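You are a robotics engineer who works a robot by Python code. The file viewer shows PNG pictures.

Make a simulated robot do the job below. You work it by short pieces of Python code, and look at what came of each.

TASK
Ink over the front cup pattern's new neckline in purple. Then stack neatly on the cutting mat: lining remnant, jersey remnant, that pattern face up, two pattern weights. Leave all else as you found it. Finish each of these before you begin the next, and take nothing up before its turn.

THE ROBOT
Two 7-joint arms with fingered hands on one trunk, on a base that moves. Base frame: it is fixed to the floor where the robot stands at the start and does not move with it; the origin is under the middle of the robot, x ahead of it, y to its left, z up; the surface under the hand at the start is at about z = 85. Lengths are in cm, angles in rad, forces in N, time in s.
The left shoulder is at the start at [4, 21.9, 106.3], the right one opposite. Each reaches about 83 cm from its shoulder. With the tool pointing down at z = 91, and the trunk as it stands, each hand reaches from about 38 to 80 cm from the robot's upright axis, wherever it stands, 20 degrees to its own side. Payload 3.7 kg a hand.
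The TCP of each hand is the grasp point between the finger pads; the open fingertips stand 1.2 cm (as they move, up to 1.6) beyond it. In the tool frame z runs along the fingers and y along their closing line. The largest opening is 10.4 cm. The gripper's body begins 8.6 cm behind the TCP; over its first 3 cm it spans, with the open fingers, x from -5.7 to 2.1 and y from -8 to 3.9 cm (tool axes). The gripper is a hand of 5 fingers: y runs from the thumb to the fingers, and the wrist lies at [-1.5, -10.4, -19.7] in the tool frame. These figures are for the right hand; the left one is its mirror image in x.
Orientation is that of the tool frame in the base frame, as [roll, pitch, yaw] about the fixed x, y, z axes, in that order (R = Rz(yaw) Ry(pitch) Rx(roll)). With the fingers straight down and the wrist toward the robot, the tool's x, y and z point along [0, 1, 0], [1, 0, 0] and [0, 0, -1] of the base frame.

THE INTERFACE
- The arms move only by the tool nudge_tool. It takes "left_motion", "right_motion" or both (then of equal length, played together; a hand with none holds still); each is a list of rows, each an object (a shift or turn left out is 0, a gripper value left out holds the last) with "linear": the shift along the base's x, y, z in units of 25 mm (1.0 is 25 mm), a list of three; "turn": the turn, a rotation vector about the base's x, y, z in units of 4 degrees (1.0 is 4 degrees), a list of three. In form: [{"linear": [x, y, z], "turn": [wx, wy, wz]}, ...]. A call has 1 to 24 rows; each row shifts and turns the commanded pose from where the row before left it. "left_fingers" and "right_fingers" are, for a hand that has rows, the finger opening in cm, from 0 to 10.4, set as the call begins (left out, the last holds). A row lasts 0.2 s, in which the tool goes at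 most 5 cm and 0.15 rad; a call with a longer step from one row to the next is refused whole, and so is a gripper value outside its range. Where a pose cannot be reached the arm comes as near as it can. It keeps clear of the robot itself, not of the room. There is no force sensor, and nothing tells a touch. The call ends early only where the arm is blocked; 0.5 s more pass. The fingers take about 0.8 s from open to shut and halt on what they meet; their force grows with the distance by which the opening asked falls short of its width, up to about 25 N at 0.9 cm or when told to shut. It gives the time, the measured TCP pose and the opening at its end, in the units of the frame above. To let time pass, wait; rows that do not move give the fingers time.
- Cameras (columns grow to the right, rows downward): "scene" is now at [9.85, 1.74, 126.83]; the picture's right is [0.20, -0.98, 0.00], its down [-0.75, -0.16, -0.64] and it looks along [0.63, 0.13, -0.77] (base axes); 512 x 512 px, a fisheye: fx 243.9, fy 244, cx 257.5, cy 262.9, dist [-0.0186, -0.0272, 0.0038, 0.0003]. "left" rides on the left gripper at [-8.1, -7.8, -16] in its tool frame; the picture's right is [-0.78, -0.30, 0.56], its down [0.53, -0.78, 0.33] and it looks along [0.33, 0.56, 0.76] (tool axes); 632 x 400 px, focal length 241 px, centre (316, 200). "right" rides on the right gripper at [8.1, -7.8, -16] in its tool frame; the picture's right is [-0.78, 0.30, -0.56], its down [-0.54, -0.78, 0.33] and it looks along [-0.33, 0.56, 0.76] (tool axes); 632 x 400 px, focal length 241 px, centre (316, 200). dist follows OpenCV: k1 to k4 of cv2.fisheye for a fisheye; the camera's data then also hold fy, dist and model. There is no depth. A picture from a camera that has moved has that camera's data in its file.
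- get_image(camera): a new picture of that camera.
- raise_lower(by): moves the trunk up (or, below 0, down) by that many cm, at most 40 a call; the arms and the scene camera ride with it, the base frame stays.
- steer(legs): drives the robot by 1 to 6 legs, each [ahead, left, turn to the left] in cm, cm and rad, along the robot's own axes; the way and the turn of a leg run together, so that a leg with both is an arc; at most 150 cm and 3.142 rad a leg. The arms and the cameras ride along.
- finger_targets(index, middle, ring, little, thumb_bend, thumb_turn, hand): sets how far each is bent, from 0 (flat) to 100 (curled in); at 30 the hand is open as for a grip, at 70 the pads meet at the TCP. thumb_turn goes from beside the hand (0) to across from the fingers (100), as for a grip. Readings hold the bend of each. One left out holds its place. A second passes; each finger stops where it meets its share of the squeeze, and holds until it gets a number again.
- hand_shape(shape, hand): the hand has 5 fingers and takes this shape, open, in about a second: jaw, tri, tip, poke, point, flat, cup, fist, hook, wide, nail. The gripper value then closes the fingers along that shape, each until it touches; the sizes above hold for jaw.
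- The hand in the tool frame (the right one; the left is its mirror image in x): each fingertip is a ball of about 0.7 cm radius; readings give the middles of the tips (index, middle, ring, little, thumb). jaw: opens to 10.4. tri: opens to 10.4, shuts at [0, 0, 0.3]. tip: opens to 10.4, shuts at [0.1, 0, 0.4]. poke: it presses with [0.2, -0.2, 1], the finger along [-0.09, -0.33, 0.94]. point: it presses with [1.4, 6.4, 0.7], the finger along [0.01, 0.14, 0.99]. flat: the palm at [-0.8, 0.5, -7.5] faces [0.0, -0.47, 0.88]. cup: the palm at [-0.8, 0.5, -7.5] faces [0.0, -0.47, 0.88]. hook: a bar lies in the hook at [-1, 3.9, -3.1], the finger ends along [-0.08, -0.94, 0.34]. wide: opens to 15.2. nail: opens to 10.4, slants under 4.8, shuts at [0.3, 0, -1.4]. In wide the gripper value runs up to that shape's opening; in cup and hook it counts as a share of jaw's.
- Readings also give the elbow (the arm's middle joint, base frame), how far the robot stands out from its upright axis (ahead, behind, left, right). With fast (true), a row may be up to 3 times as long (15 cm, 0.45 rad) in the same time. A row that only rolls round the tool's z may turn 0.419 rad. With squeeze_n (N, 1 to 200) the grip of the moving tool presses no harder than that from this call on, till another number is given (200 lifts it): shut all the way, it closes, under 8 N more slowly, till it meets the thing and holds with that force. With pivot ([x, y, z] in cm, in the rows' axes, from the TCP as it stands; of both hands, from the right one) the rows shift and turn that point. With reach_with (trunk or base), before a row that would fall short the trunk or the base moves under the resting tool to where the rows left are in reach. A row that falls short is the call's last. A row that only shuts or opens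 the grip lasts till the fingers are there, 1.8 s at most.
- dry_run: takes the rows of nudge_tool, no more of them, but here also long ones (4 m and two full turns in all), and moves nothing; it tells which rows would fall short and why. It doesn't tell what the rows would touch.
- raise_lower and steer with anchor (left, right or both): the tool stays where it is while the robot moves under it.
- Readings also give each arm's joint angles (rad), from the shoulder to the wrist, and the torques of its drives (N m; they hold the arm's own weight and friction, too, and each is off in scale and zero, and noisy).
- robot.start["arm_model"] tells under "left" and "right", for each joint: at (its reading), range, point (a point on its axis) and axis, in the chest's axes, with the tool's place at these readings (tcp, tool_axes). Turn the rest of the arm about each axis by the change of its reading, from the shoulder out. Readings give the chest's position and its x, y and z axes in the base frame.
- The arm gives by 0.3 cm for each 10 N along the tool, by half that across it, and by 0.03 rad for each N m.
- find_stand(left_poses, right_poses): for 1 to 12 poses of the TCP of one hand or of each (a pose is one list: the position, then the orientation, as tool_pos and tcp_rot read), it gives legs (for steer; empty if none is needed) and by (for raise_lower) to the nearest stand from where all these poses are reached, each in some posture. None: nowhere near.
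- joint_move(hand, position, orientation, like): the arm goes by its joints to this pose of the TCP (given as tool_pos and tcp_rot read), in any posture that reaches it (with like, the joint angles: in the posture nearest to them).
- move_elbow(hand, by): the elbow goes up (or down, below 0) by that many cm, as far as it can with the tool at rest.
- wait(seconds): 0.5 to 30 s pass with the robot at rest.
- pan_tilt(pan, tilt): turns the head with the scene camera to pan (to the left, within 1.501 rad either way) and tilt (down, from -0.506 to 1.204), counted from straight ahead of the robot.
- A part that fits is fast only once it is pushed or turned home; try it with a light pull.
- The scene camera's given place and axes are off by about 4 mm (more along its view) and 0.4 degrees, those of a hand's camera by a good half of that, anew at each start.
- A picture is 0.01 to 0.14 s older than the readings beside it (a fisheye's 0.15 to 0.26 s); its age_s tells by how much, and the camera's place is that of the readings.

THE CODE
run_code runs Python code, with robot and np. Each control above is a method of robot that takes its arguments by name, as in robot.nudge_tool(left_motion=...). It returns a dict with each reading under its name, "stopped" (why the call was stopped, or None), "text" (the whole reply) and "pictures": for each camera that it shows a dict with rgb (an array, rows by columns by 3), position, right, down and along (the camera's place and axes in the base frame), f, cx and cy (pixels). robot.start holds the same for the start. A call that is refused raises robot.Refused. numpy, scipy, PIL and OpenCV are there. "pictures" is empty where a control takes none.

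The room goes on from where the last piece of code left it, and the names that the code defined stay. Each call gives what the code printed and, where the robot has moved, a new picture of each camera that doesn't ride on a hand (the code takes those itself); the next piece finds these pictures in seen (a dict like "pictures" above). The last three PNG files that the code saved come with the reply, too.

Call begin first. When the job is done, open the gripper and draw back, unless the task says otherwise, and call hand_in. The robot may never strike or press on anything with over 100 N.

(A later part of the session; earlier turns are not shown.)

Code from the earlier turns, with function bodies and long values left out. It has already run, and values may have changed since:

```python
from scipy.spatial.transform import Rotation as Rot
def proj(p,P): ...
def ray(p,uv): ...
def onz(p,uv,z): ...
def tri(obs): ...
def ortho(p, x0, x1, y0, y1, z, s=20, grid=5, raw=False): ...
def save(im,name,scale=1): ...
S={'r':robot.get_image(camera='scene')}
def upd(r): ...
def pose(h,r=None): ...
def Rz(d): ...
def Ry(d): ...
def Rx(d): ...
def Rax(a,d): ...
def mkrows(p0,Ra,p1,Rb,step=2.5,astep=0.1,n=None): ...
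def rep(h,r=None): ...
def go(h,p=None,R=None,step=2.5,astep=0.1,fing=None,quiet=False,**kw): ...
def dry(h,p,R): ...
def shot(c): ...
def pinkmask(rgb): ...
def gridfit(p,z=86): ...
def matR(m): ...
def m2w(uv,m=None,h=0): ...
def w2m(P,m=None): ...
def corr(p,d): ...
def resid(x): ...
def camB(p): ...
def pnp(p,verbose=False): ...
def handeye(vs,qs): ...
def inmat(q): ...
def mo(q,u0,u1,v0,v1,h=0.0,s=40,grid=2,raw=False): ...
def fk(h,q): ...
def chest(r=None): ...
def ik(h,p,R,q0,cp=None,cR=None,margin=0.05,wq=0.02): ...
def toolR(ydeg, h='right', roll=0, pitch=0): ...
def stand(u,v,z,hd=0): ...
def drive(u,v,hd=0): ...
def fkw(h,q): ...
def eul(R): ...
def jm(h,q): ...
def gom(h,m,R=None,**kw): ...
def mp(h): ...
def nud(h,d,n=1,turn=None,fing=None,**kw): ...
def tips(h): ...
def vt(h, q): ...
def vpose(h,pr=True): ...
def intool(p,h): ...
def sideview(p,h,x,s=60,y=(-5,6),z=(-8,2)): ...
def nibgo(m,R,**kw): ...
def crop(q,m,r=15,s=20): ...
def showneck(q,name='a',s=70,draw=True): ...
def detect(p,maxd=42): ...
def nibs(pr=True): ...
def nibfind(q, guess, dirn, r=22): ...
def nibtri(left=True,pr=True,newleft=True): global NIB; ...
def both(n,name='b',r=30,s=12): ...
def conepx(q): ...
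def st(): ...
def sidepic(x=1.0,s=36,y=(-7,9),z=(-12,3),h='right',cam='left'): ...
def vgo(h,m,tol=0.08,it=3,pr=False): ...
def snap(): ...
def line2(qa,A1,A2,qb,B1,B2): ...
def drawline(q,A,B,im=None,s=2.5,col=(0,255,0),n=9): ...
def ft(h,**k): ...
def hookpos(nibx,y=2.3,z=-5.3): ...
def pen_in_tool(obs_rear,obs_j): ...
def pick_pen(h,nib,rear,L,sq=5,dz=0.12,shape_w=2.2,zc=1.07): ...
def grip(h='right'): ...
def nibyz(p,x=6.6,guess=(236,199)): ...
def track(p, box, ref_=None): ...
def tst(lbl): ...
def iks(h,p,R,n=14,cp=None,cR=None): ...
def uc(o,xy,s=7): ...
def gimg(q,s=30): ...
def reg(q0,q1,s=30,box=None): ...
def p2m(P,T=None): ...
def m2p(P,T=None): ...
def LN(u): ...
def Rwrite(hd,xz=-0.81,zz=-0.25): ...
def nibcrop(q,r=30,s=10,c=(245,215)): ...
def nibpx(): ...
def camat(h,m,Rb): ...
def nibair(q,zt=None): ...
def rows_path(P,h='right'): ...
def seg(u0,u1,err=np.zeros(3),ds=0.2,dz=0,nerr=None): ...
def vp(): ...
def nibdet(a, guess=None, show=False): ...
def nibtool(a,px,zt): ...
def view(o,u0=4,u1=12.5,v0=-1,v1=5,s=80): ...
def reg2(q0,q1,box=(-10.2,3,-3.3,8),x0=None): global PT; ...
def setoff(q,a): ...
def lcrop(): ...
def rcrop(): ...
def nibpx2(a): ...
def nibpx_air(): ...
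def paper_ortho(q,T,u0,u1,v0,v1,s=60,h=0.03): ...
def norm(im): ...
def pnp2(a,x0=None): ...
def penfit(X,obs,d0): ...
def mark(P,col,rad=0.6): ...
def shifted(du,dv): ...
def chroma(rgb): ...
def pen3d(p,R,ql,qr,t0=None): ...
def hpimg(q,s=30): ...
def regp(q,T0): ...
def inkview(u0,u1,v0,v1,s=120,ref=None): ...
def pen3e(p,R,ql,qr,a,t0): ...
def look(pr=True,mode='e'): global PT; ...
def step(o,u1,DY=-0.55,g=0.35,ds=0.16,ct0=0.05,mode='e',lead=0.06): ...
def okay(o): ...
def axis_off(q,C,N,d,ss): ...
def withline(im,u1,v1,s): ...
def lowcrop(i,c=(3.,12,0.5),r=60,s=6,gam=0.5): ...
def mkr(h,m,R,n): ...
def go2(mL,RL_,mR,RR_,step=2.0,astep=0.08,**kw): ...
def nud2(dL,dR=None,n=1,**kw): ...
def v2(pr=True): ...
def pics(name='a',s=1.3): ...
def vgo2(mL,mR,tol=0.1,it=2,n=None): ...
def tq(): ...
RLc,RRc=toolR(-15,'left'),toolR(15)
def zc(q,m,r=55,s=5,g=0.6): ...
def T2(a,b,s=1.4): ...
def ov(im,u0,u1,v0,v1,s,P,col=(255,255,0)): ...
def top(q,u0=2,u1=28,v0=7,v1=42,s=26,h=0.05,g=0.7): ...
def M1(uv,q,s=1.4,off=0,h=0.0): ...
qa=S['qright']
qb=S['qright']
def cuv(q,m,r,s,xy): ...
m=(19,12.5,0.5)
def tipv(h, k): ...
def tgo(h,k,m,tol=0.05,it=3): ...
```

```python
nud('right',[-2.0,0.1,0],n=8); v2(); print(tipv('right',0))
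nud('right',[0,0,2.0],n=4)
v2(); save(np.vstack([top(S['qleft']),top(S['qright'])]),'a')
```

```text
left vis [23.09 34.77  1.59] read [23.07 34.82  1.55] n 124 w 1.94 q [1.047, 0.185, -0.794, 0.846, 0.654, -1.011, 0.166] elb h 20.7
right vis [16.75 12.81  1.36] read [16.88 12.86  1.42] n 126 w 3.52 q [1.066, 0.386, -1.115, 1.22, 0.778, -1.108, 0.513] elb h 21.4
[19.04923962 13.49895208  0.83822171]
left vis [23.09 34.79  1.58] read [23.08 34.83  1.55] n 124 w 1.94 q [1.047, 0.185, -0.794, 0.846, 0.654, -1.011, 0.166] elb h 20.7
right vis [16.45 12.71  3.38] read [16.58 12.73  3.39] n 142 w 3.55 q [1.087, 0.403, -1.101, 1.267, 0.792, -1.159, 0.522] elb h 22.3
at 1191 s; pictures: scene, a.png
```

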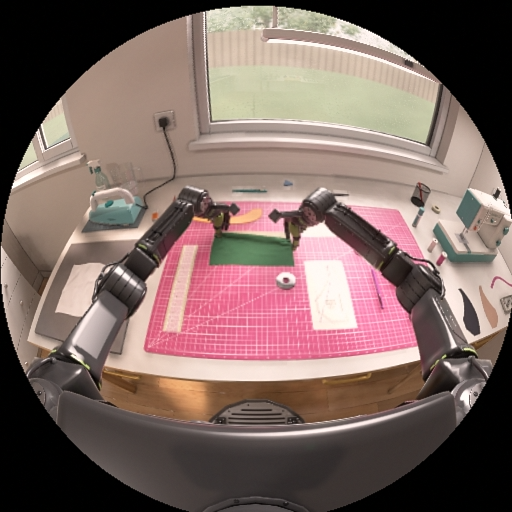

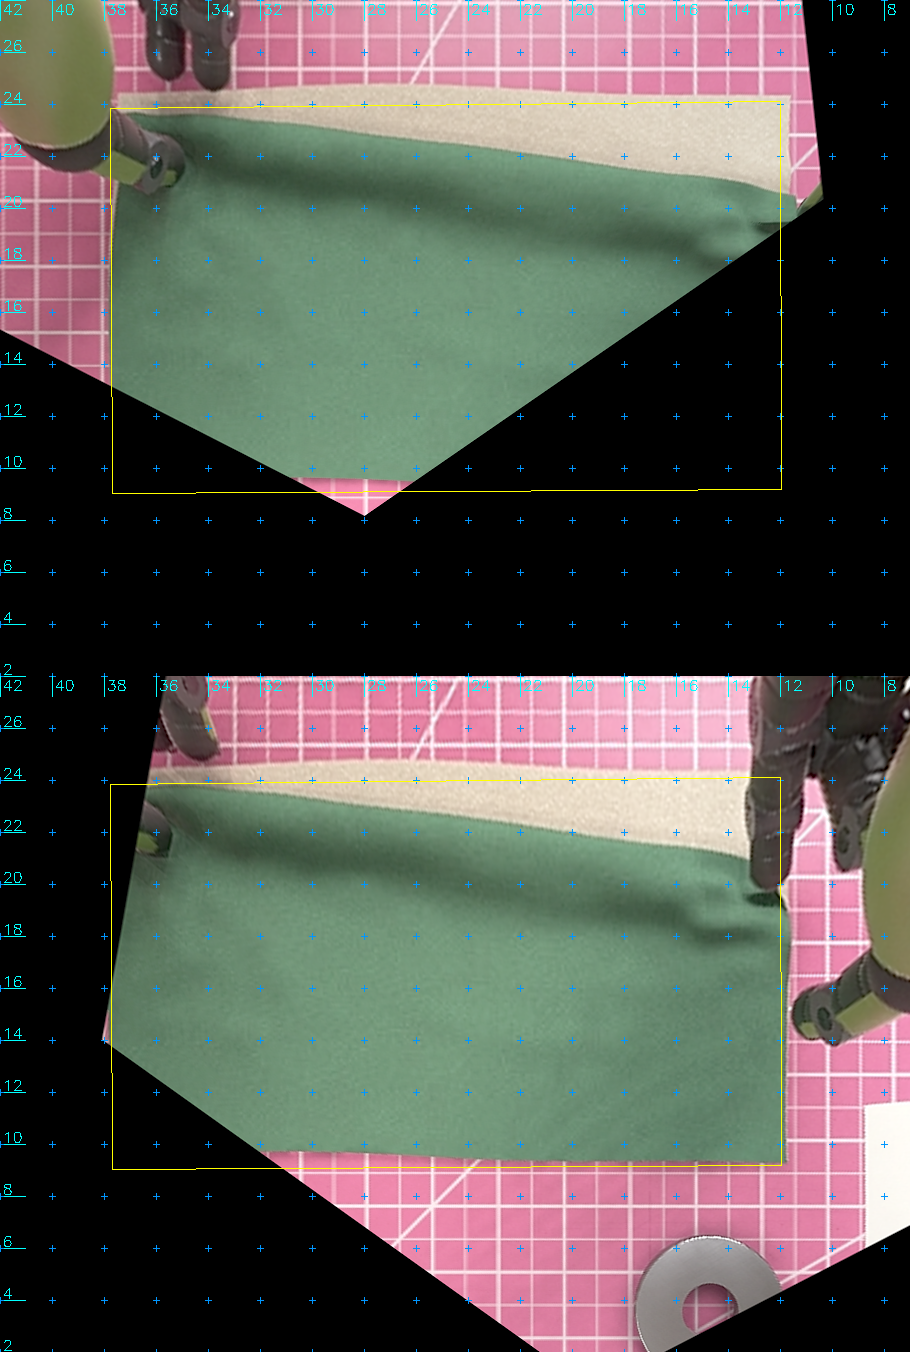

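```python
gom('right',(17.5,13.3,3.3),toolR(5,pitch=3),step=1.0,fing=3.6)
tgo('right',0,(20.0,13.5,1.8),tol=0.1,it=2); tgo('right',0,(20.0,13.5,0.85),tol=0.06)
for w in (4.3,5.0):
    nud('right',[0.35,0.03,-0.015],n=2,fing=w); print(w,tips('right')[[0,4]].round(2).tolist())
v2(); print(tipv('right',0),tipv('right',4)); save(np.vstack([top(S['qleft']),top(S['qright'])]),'a')
```

```text
right [75.74, 24.87, 88.88] [3.087, 0.0, 1.45] w 3.55 q [1.04, 0.389, -1.105, 1.339, 0.548, -1.157, 0.81] elb [38.75, 9.6, 106.3] stop None
  err [ 0.16 -0.04  0.14] 0.16
right tip 0 [20.02 13.52  1.77] others [[14.97, 13.09, 1.68]]
right tip 0 [19.16 13.58  1.  ] others [[15.5, 13.04, 0.83]]
4.3 [[21.0, 13.59, 0.98], [15.48, 13.08, 0.82]]
5.0 [[21.46, 13.65, 1.07], [14.74, 13.09, 0.82]]
left vis [23.06 34.81  1.59] read [23.04 34.86  1.56] n 127 w 1.94 q [1.049, 0.183, -0.794, 0.841, 0.656, -1.009, 0.164] elb h 20.6
right vis [18.36 13.39  1.24] read [18.39 13.42  1.32] n 95 w 5.3 q [1.023, 0.358, -1.108, 1.251, 0.536, -1.096, 0.787] elb h 20.3
[21.4338735  13.62672933  0.99295239] [14.7118467  13.06425829  0.73414351]
at 1198 s; pictures: scene, a.png
```

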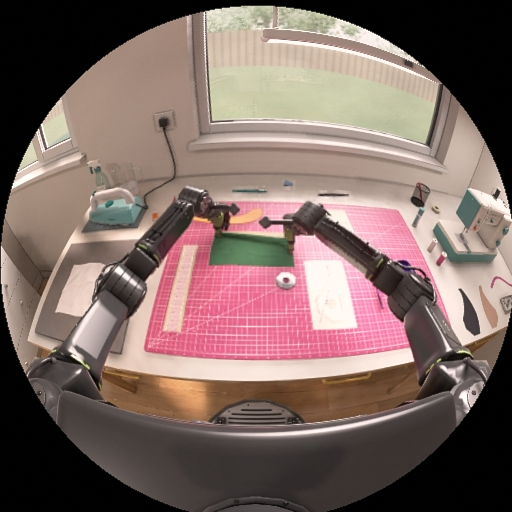

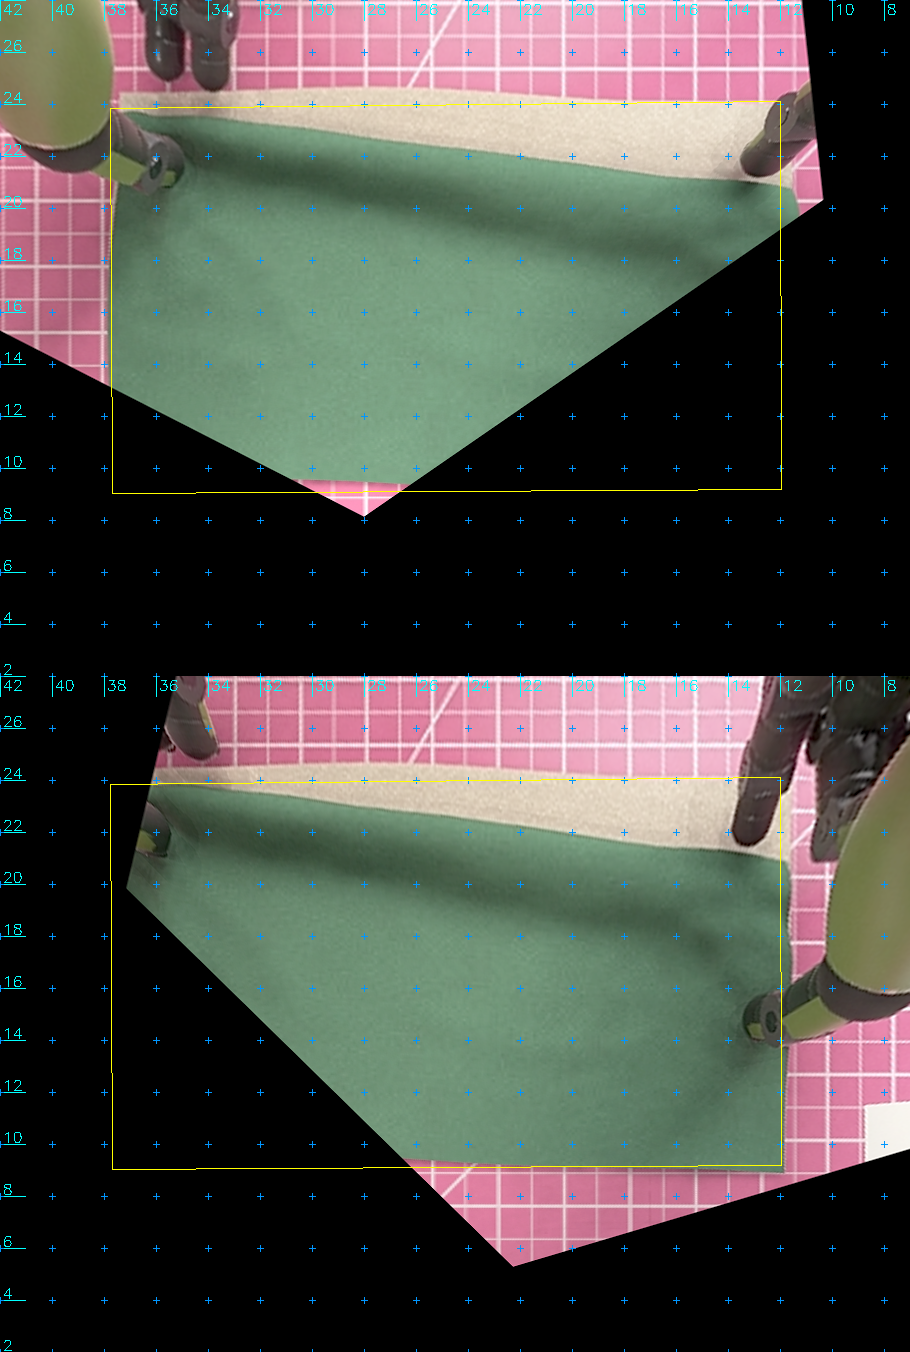

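```python
nud('right',[0,0,3],n=5)
gom('right',(21,5,6),toolR(30,pitch=10),step=1.5,fing=0.6)
p0,R0_=pose('right'); Rt=toolR(50,pitch=42); pt=m2w(np.array([24,3,4.0]))
rv=Rot.from_matrix(Rt@R0_.T).as_rotvec(degrees=True)/4; n=8
print(robot.dry_run(right_motion=[{'linear':((pt-p0)/2.5/n).tolist(),'turn':(rv/n).tolist()}]*n)['text'])
```

```text
right [77.38, 16.48, 91.21] [2.966, 0.008, 1.888] w 0.41 q [1.07, 0.59, -1.038, 1.203, 1.122, -0.805, -0.037] elb [35.72, 4.44, 108.26] stop None
  err [ 0.08  0.42 -0.23] 0.46
every row is in reach
right fingertips at the last pose, as now bent (base frame): [[80.4, 14.0, 90.0], [77.6, 10.4, 92.9], [78.0, 8.7, 93.2], [78.2, 7.5, 93.7], [79.2, 12.9, 88.7]]
at 1201 s; pictures: scene
```

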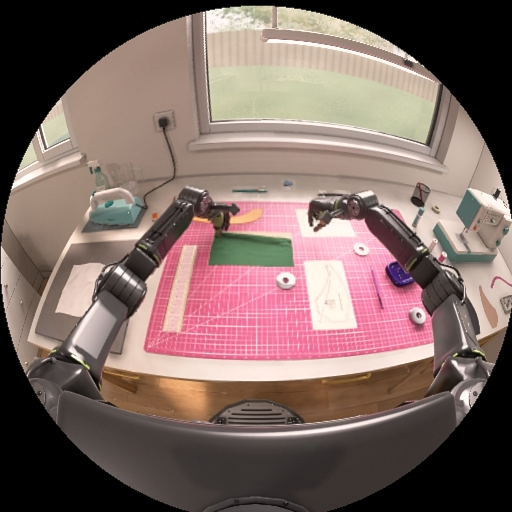

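```python
gom('right',(23,4,6),toolR(42,pitch=28),step=1.5); print('elbow',w2m(np.array(S['r']['right_elbow'])))
if S['r']['right_elbow'][2]-85.43>14:
    gom('right',(24,3,4.3),toolR(50,pitch=42),step=1.0); print('elbow',w2m(np.array(S['r']['right_elbow'])))
p,R=vpose('right'); qa=S['qright']; print(w2m(qa['position']))
save(qa['rgb'],'b',1.6); save(zc(qa,(19.5,13,0.5),r=50,s=10,g=0.5),'a')
```

```text
right [79.02, 14.36, 91.65] [2.653, -0.005, 2.102] w 0.41 q [0.92, 0.569, -0.777, 1.014, 1.705, -0.668, -0.902] elb [34.18, 4.84, 105.07] stop None
  err [-0.04 -0.32  0.21] 0.39
elbow [-18.90498911 -14.82162212  19.63994629]
right [79.68, 13.62, 89.62] [2.409, -0.001, 2.239] w 0.41 q [0.908, 0.393, -0.464, 0.571, 2.054, -0.949, -1.628] elb [36.61, 9.07, 103.91] stop None
  err [-0.15  0.13 -0.12] 0.13
elbow [-17.39355252 -10.18352152  18.47935066]
vis [23.72   3.203  4.275] n 104 read [23.83  3.09  4.18] rot [-0.11 -0.03 -0.09]
[ 7.26144001 -4.30491651 10.71536006]
at 1204 s; pictures: scene, b.png, a.png
```

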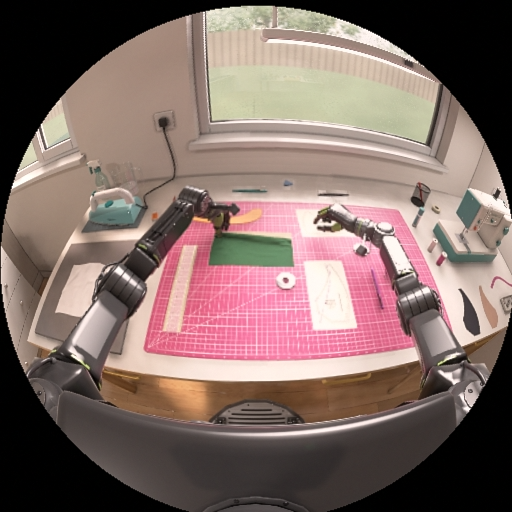

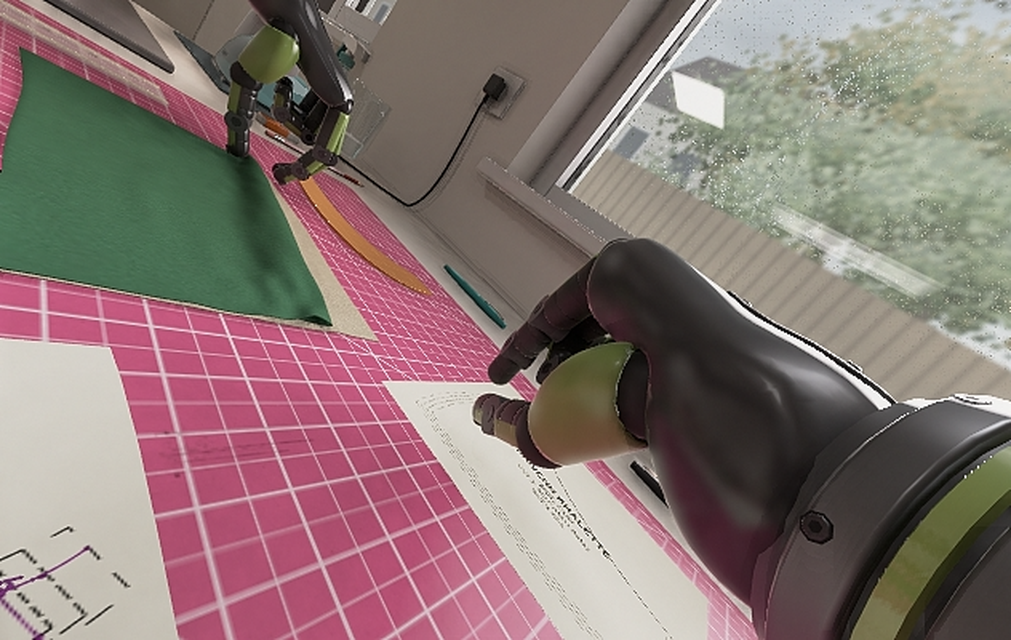

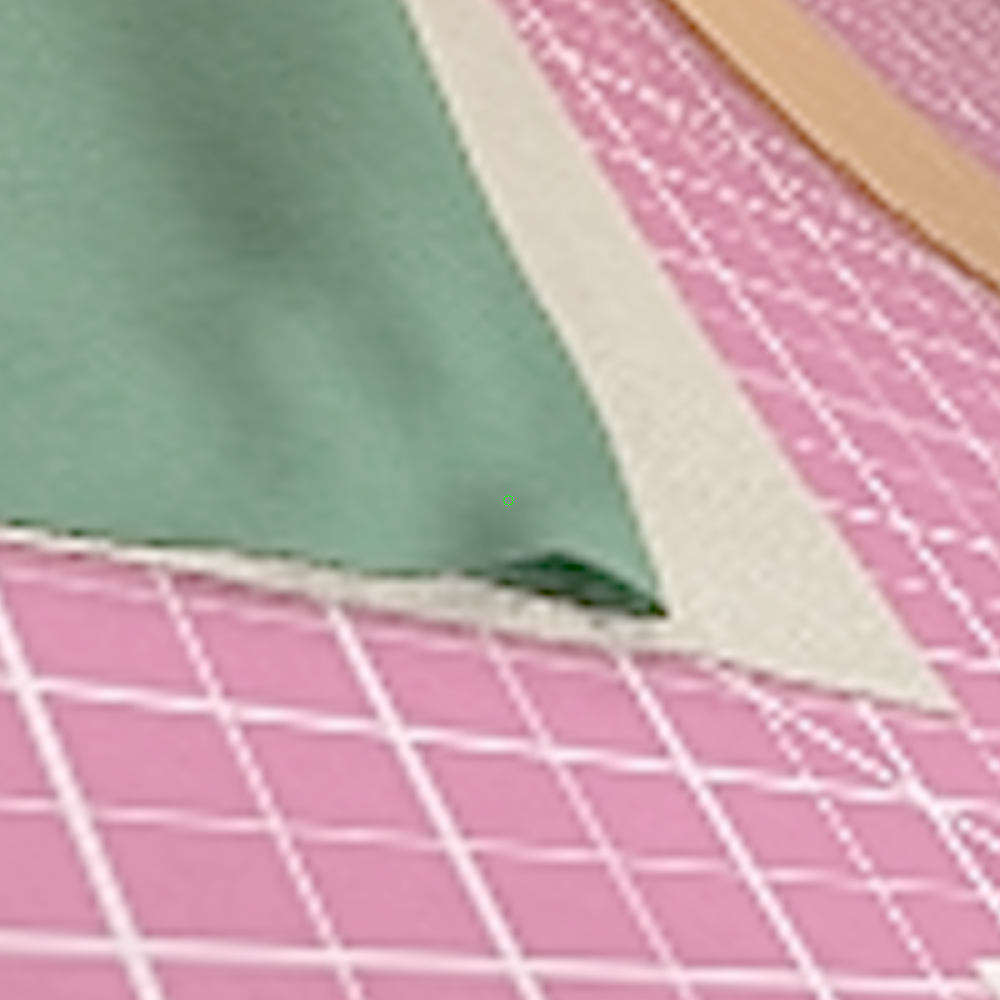

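```python
save(top(qa,4,28,8,42,s=30),'a')
vpose('left'); save(np.hstack([zc(qa,(22,35,0.5),r=45,s=8,g=0.5),zc(S['qleft'],(22,36,0.5),r=45,s=8,g=0.5)]),'b')
```

```text
vis [23.099 34.743  1.601] n 128 read [23.08 34.78  1.57] rot [-0.05  0.02 -0.09]
at 1204 s; pictures: a.png, b.png
```

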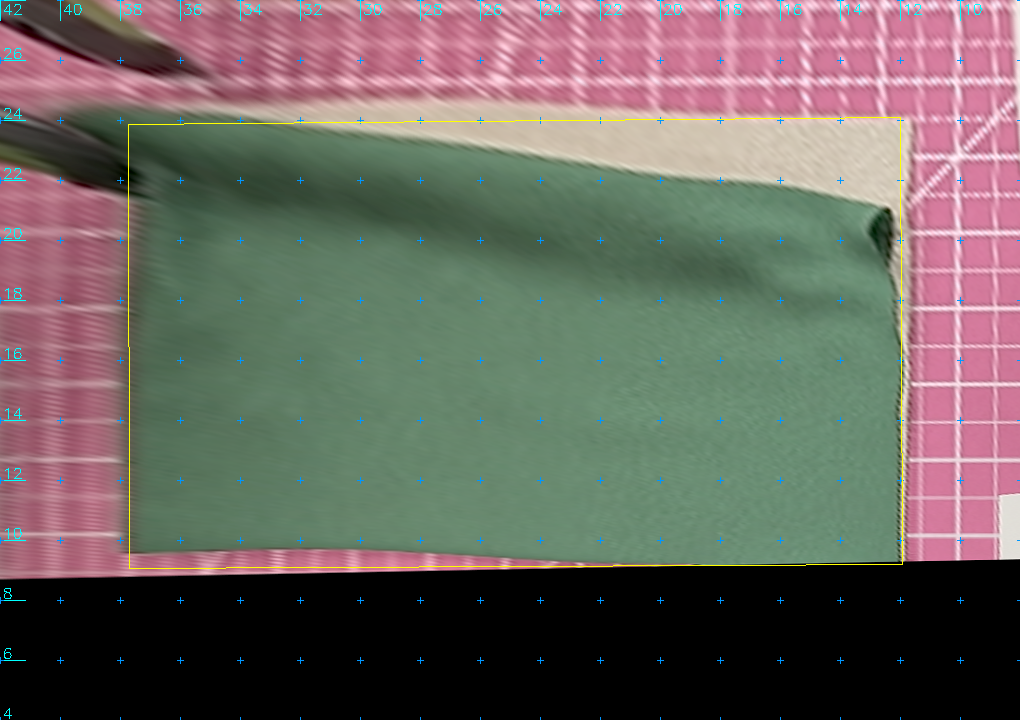

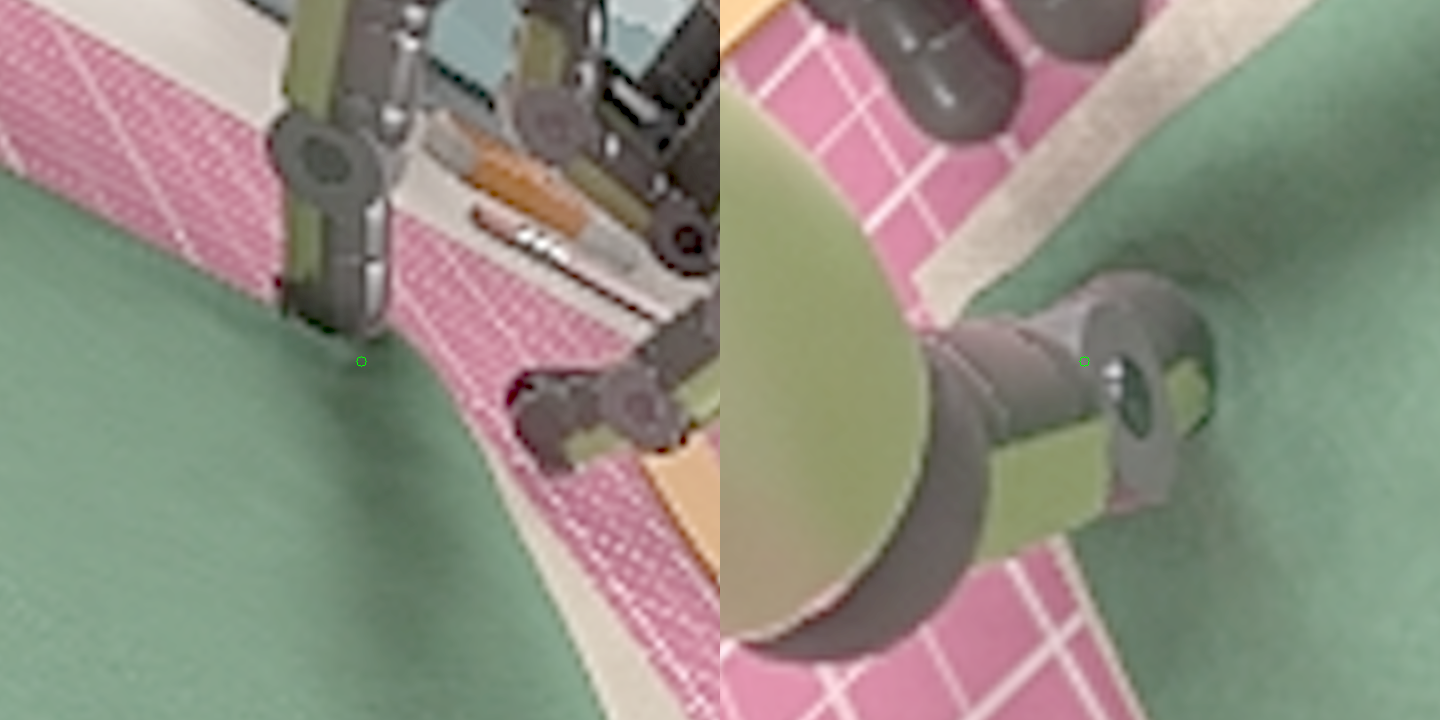

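```python
gom('left',(21.6,34.0,5.0),RLc,step=0.4,quiet=True)
vpose('right',False); i1=zc(S['qright'],(20,27,1),r=75,s=4,g=0.5)
gom('left',(19.0,34.0,3.6),RLc,step=0.3,quiet=True)
vpose('right',False); i2=zc(S['qright'],(20,27,1),r=75,s=4,g=0.5)
gom('left',(16.8,34.3,1.6),RLc,step=0.3,quiet=True)
vpose('right',False); i3=zc(S['qright'],(20,27,1),r=75,s=4,g=0.5)
save(np.hstack([i1,i2,i3]),'b'); vpose('left'); save(top(S['qleft']),'a')
```

```text
vis [16.978 34.234  1.65 ] n 93 read [16.97 34.38  1.69] rot [ 0.03  0.   -0.06]
at 1212 s; pictures: scene, b.png, a.png
```

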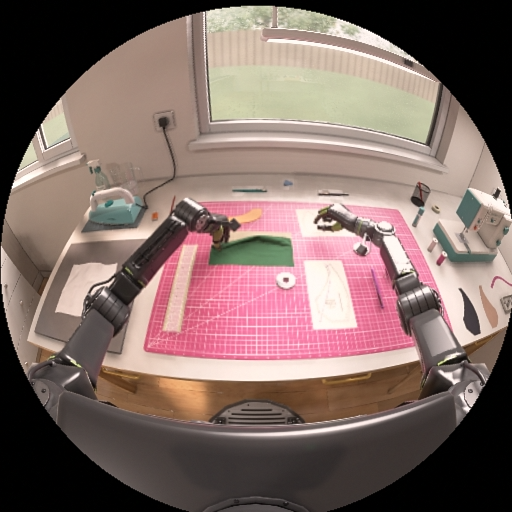

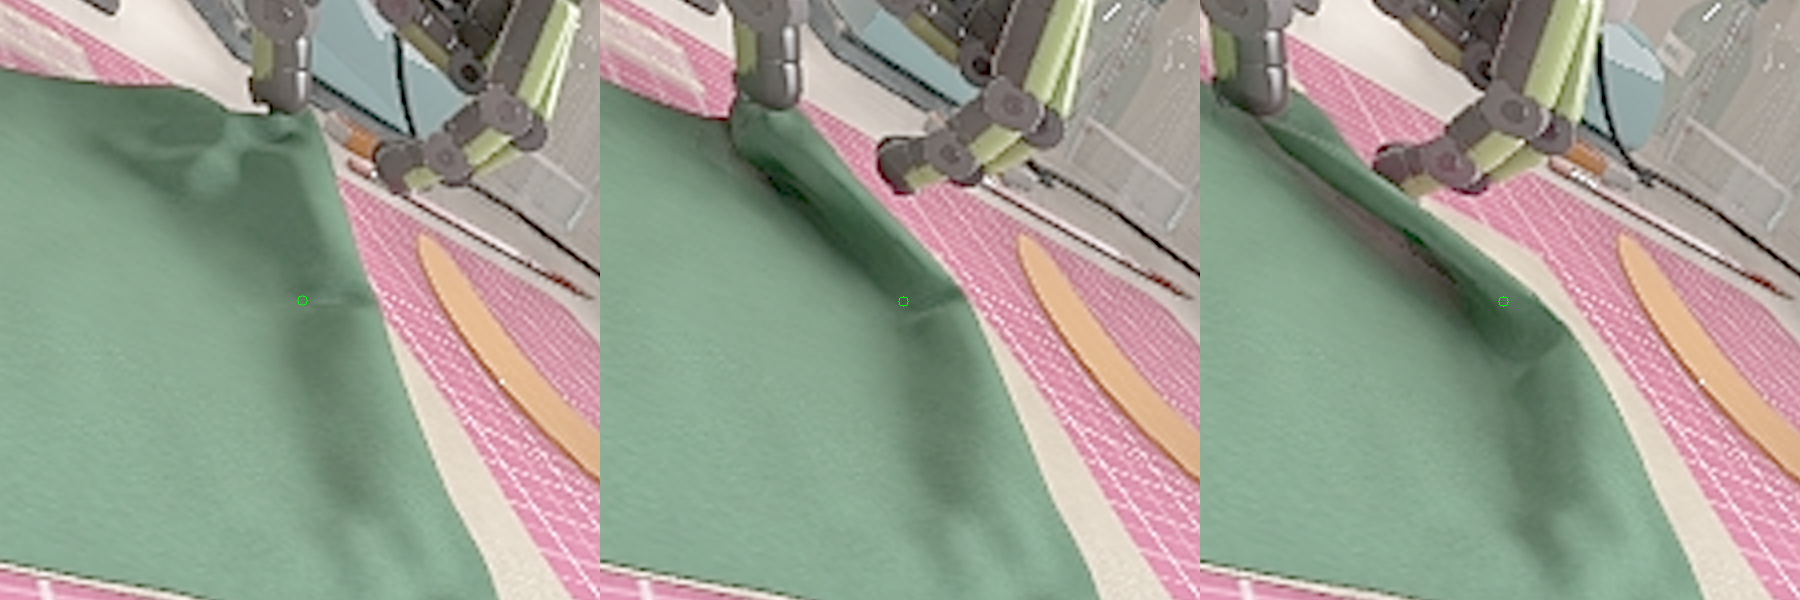

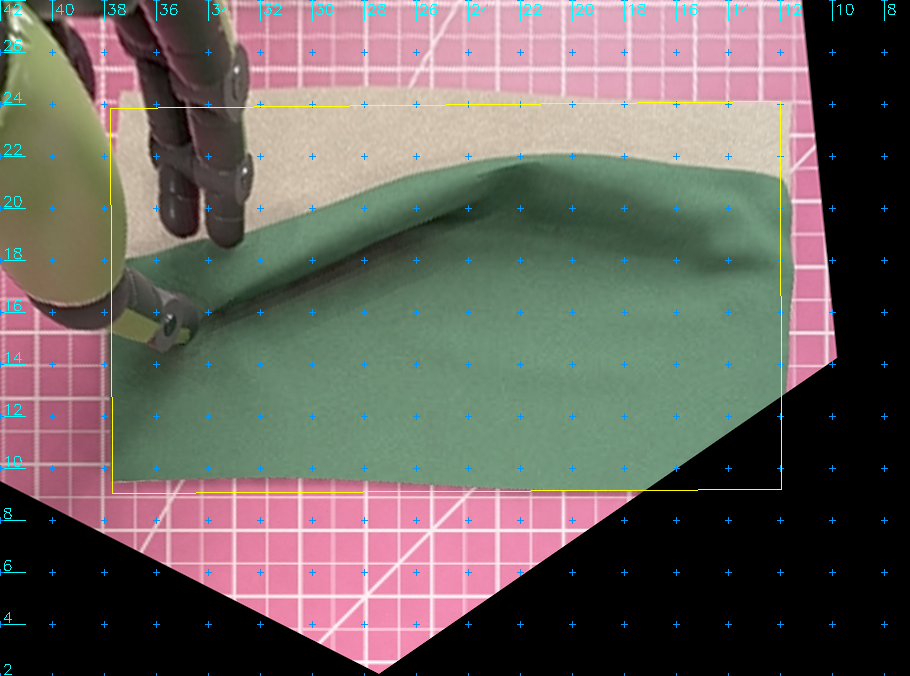

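```python
gom('left',(20.0,34.6,1.55),RLc,step=0.3,quiet=True)
vpose('right',False); i1=zc(S['qright'],(20,27,1),r=75,s=4,g=0.5); vpose('left'); t1=top(S['qleft'])
gom('left',(23.0,34.9,1.45),RLc,step=0.3,quiet=True)
vpose('right',False); i2=zc(S['qright'],(20,27,1),r=75,s=4,g=0.5)
save(np.hstack([i1,i2]),'b'); vpose('left'); save(np.vstack([t1,top(S['qleft'])]),'a')
```

```text
vis [19.94  34.391  1.479] n 103 read [19.98 34.42  1.6 ] rot [ 0.03 -0.01  0.  ]
vis [22.988 34.903  1.464] n 107 read [22.91 34.96  1.5 ] rot [ 0.04 -0.07 -0.08]
at 1218 s; pictures: scene, b.png, a.png
```

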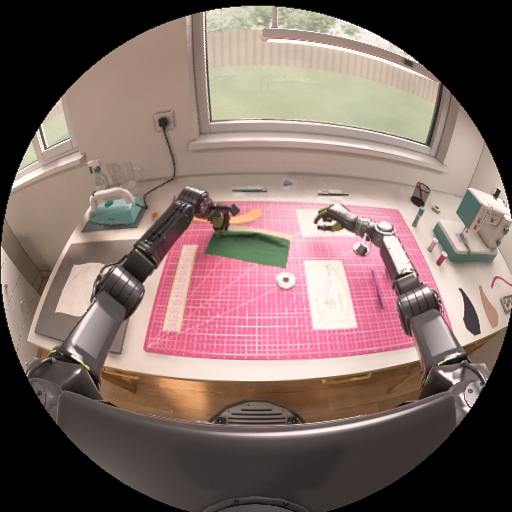

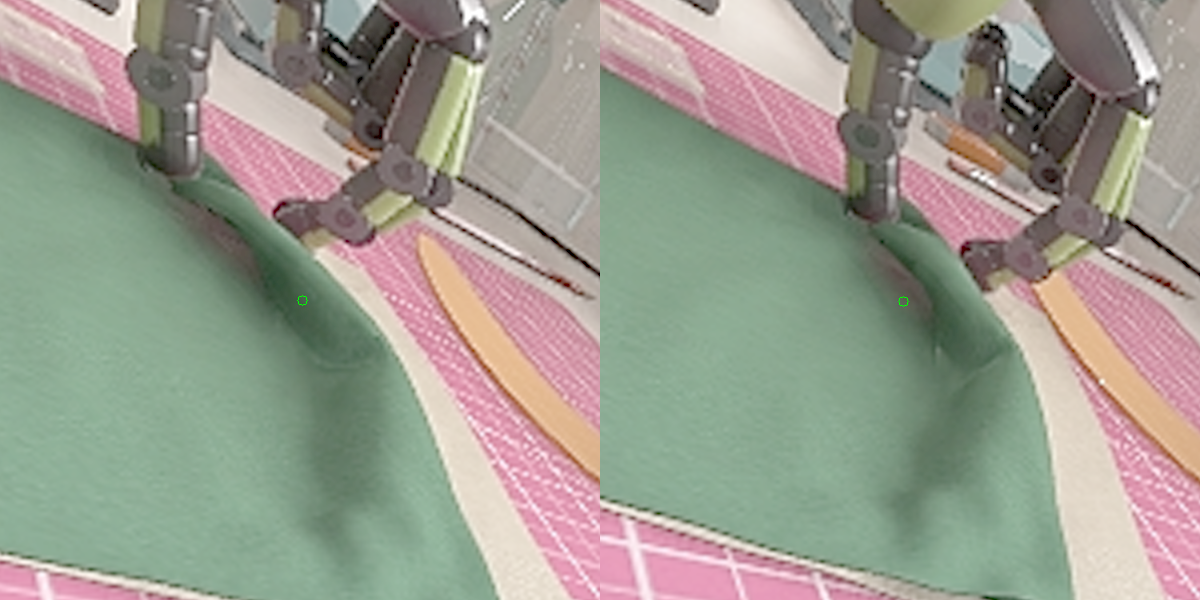

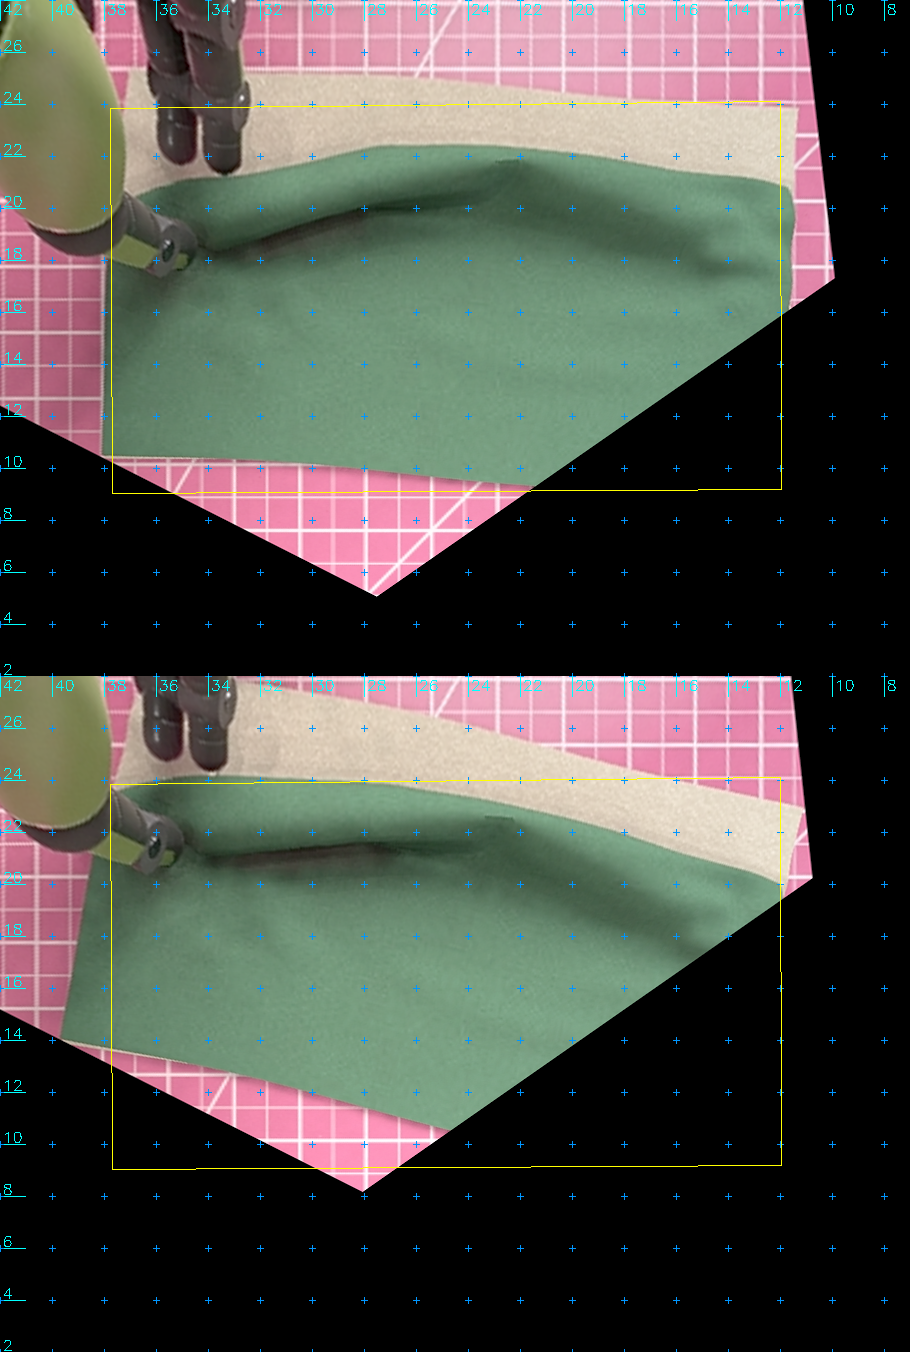

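```python
save(S['qleft']['rgb'],'c',1.4)
nud('left',[-2.5,-0.25,-0.05],n=9); vpose('left'); t1=top(S['qleft'],6,32)
nud('left',[-1.9,-0.15,0],n=7); vpose('left'); save(np.vstack([t1,top(S['qleft'],6,32)]),'a')
```

```text
vis [20.47  34.639  1.195] n 99 read [20.44 34.7   1.27] rot [ 0.05 -0.02 -0.07]
vis [18.585 34.503  1.373] n 101 read [18.62 34.61  1.39] rot [0.   0.03 0.04]
at 1222 s; pictures: scene, c.png, a.png
```

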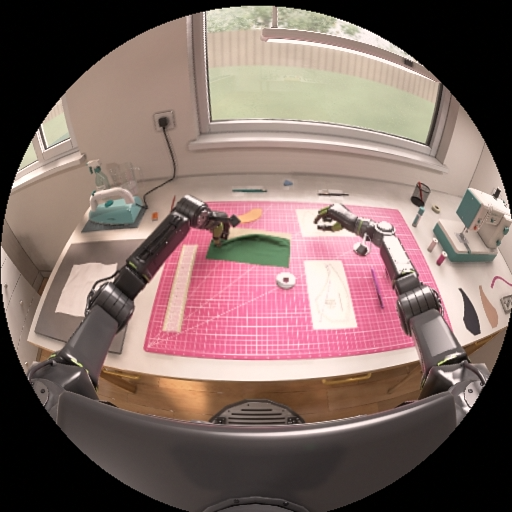

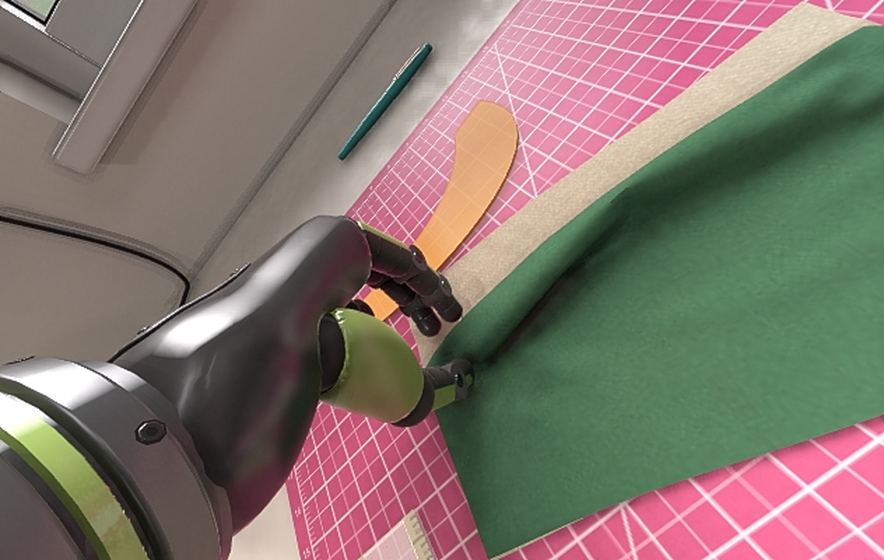

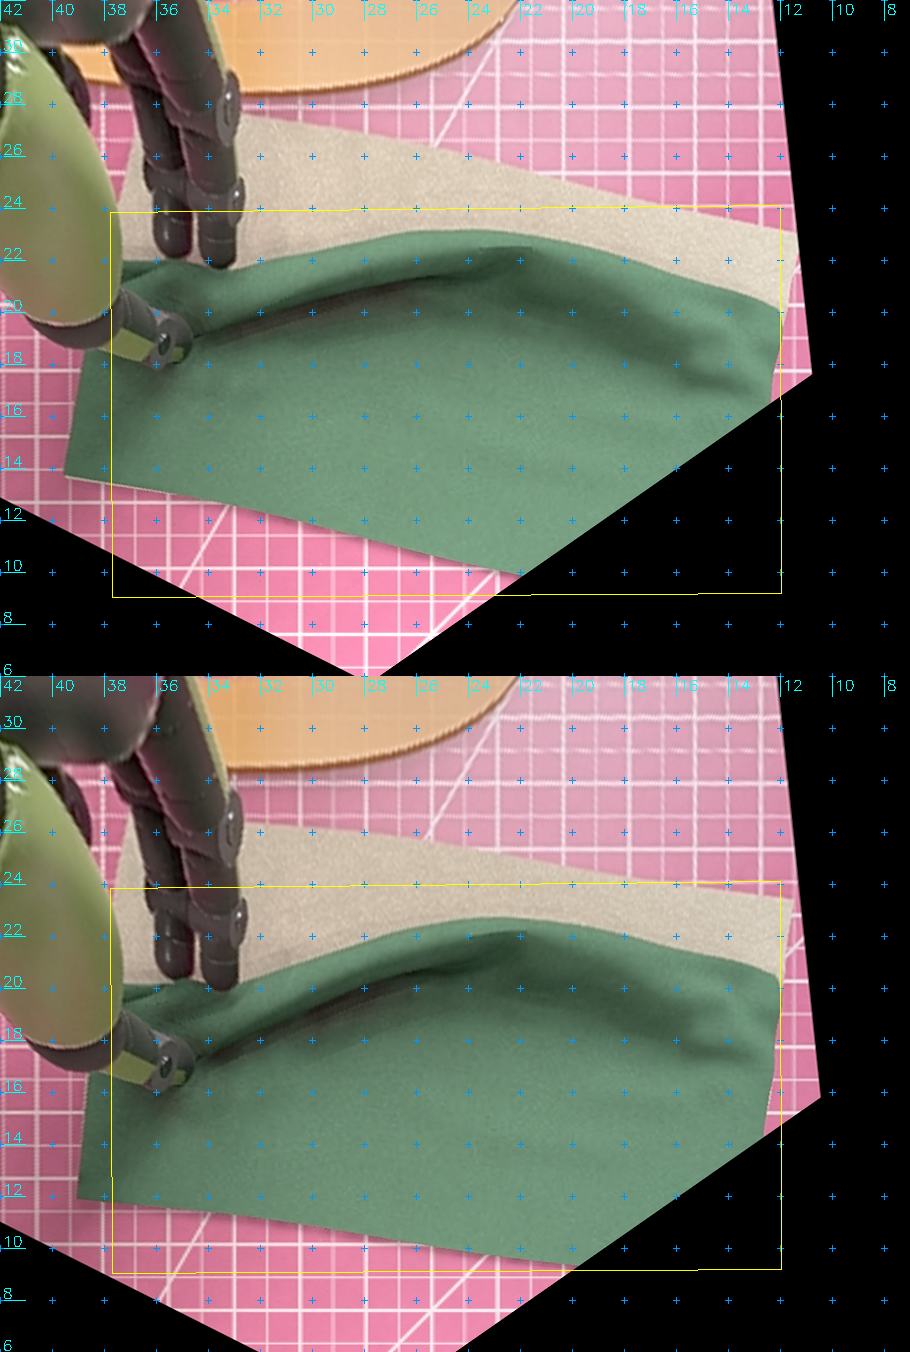

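```python
nud('left',[-2.5,-0.1,0],n=9); vpose('left'); t1=top(S['qleft'])
nud('left',[0.3,0,1.6],n=5)
gom('left',(21.9,34.8,3.0),RLc,step=0.3,quiet=True)
vpose('left'); save(np.vstack([t1,top(S['qleft'])]),'a')
```

```text
vis [16.006 34.483  1.268] n 87 read [16.09 34.56  1.23] rot [-0.08  0.02  0.04]
vis [21.815 34.818  2.81 ] n 131 read [21.9  35.03  2.8 ] rot [-0.03 -0.05 -0.03]
at 1229 s; pictures: scene, a.png
```

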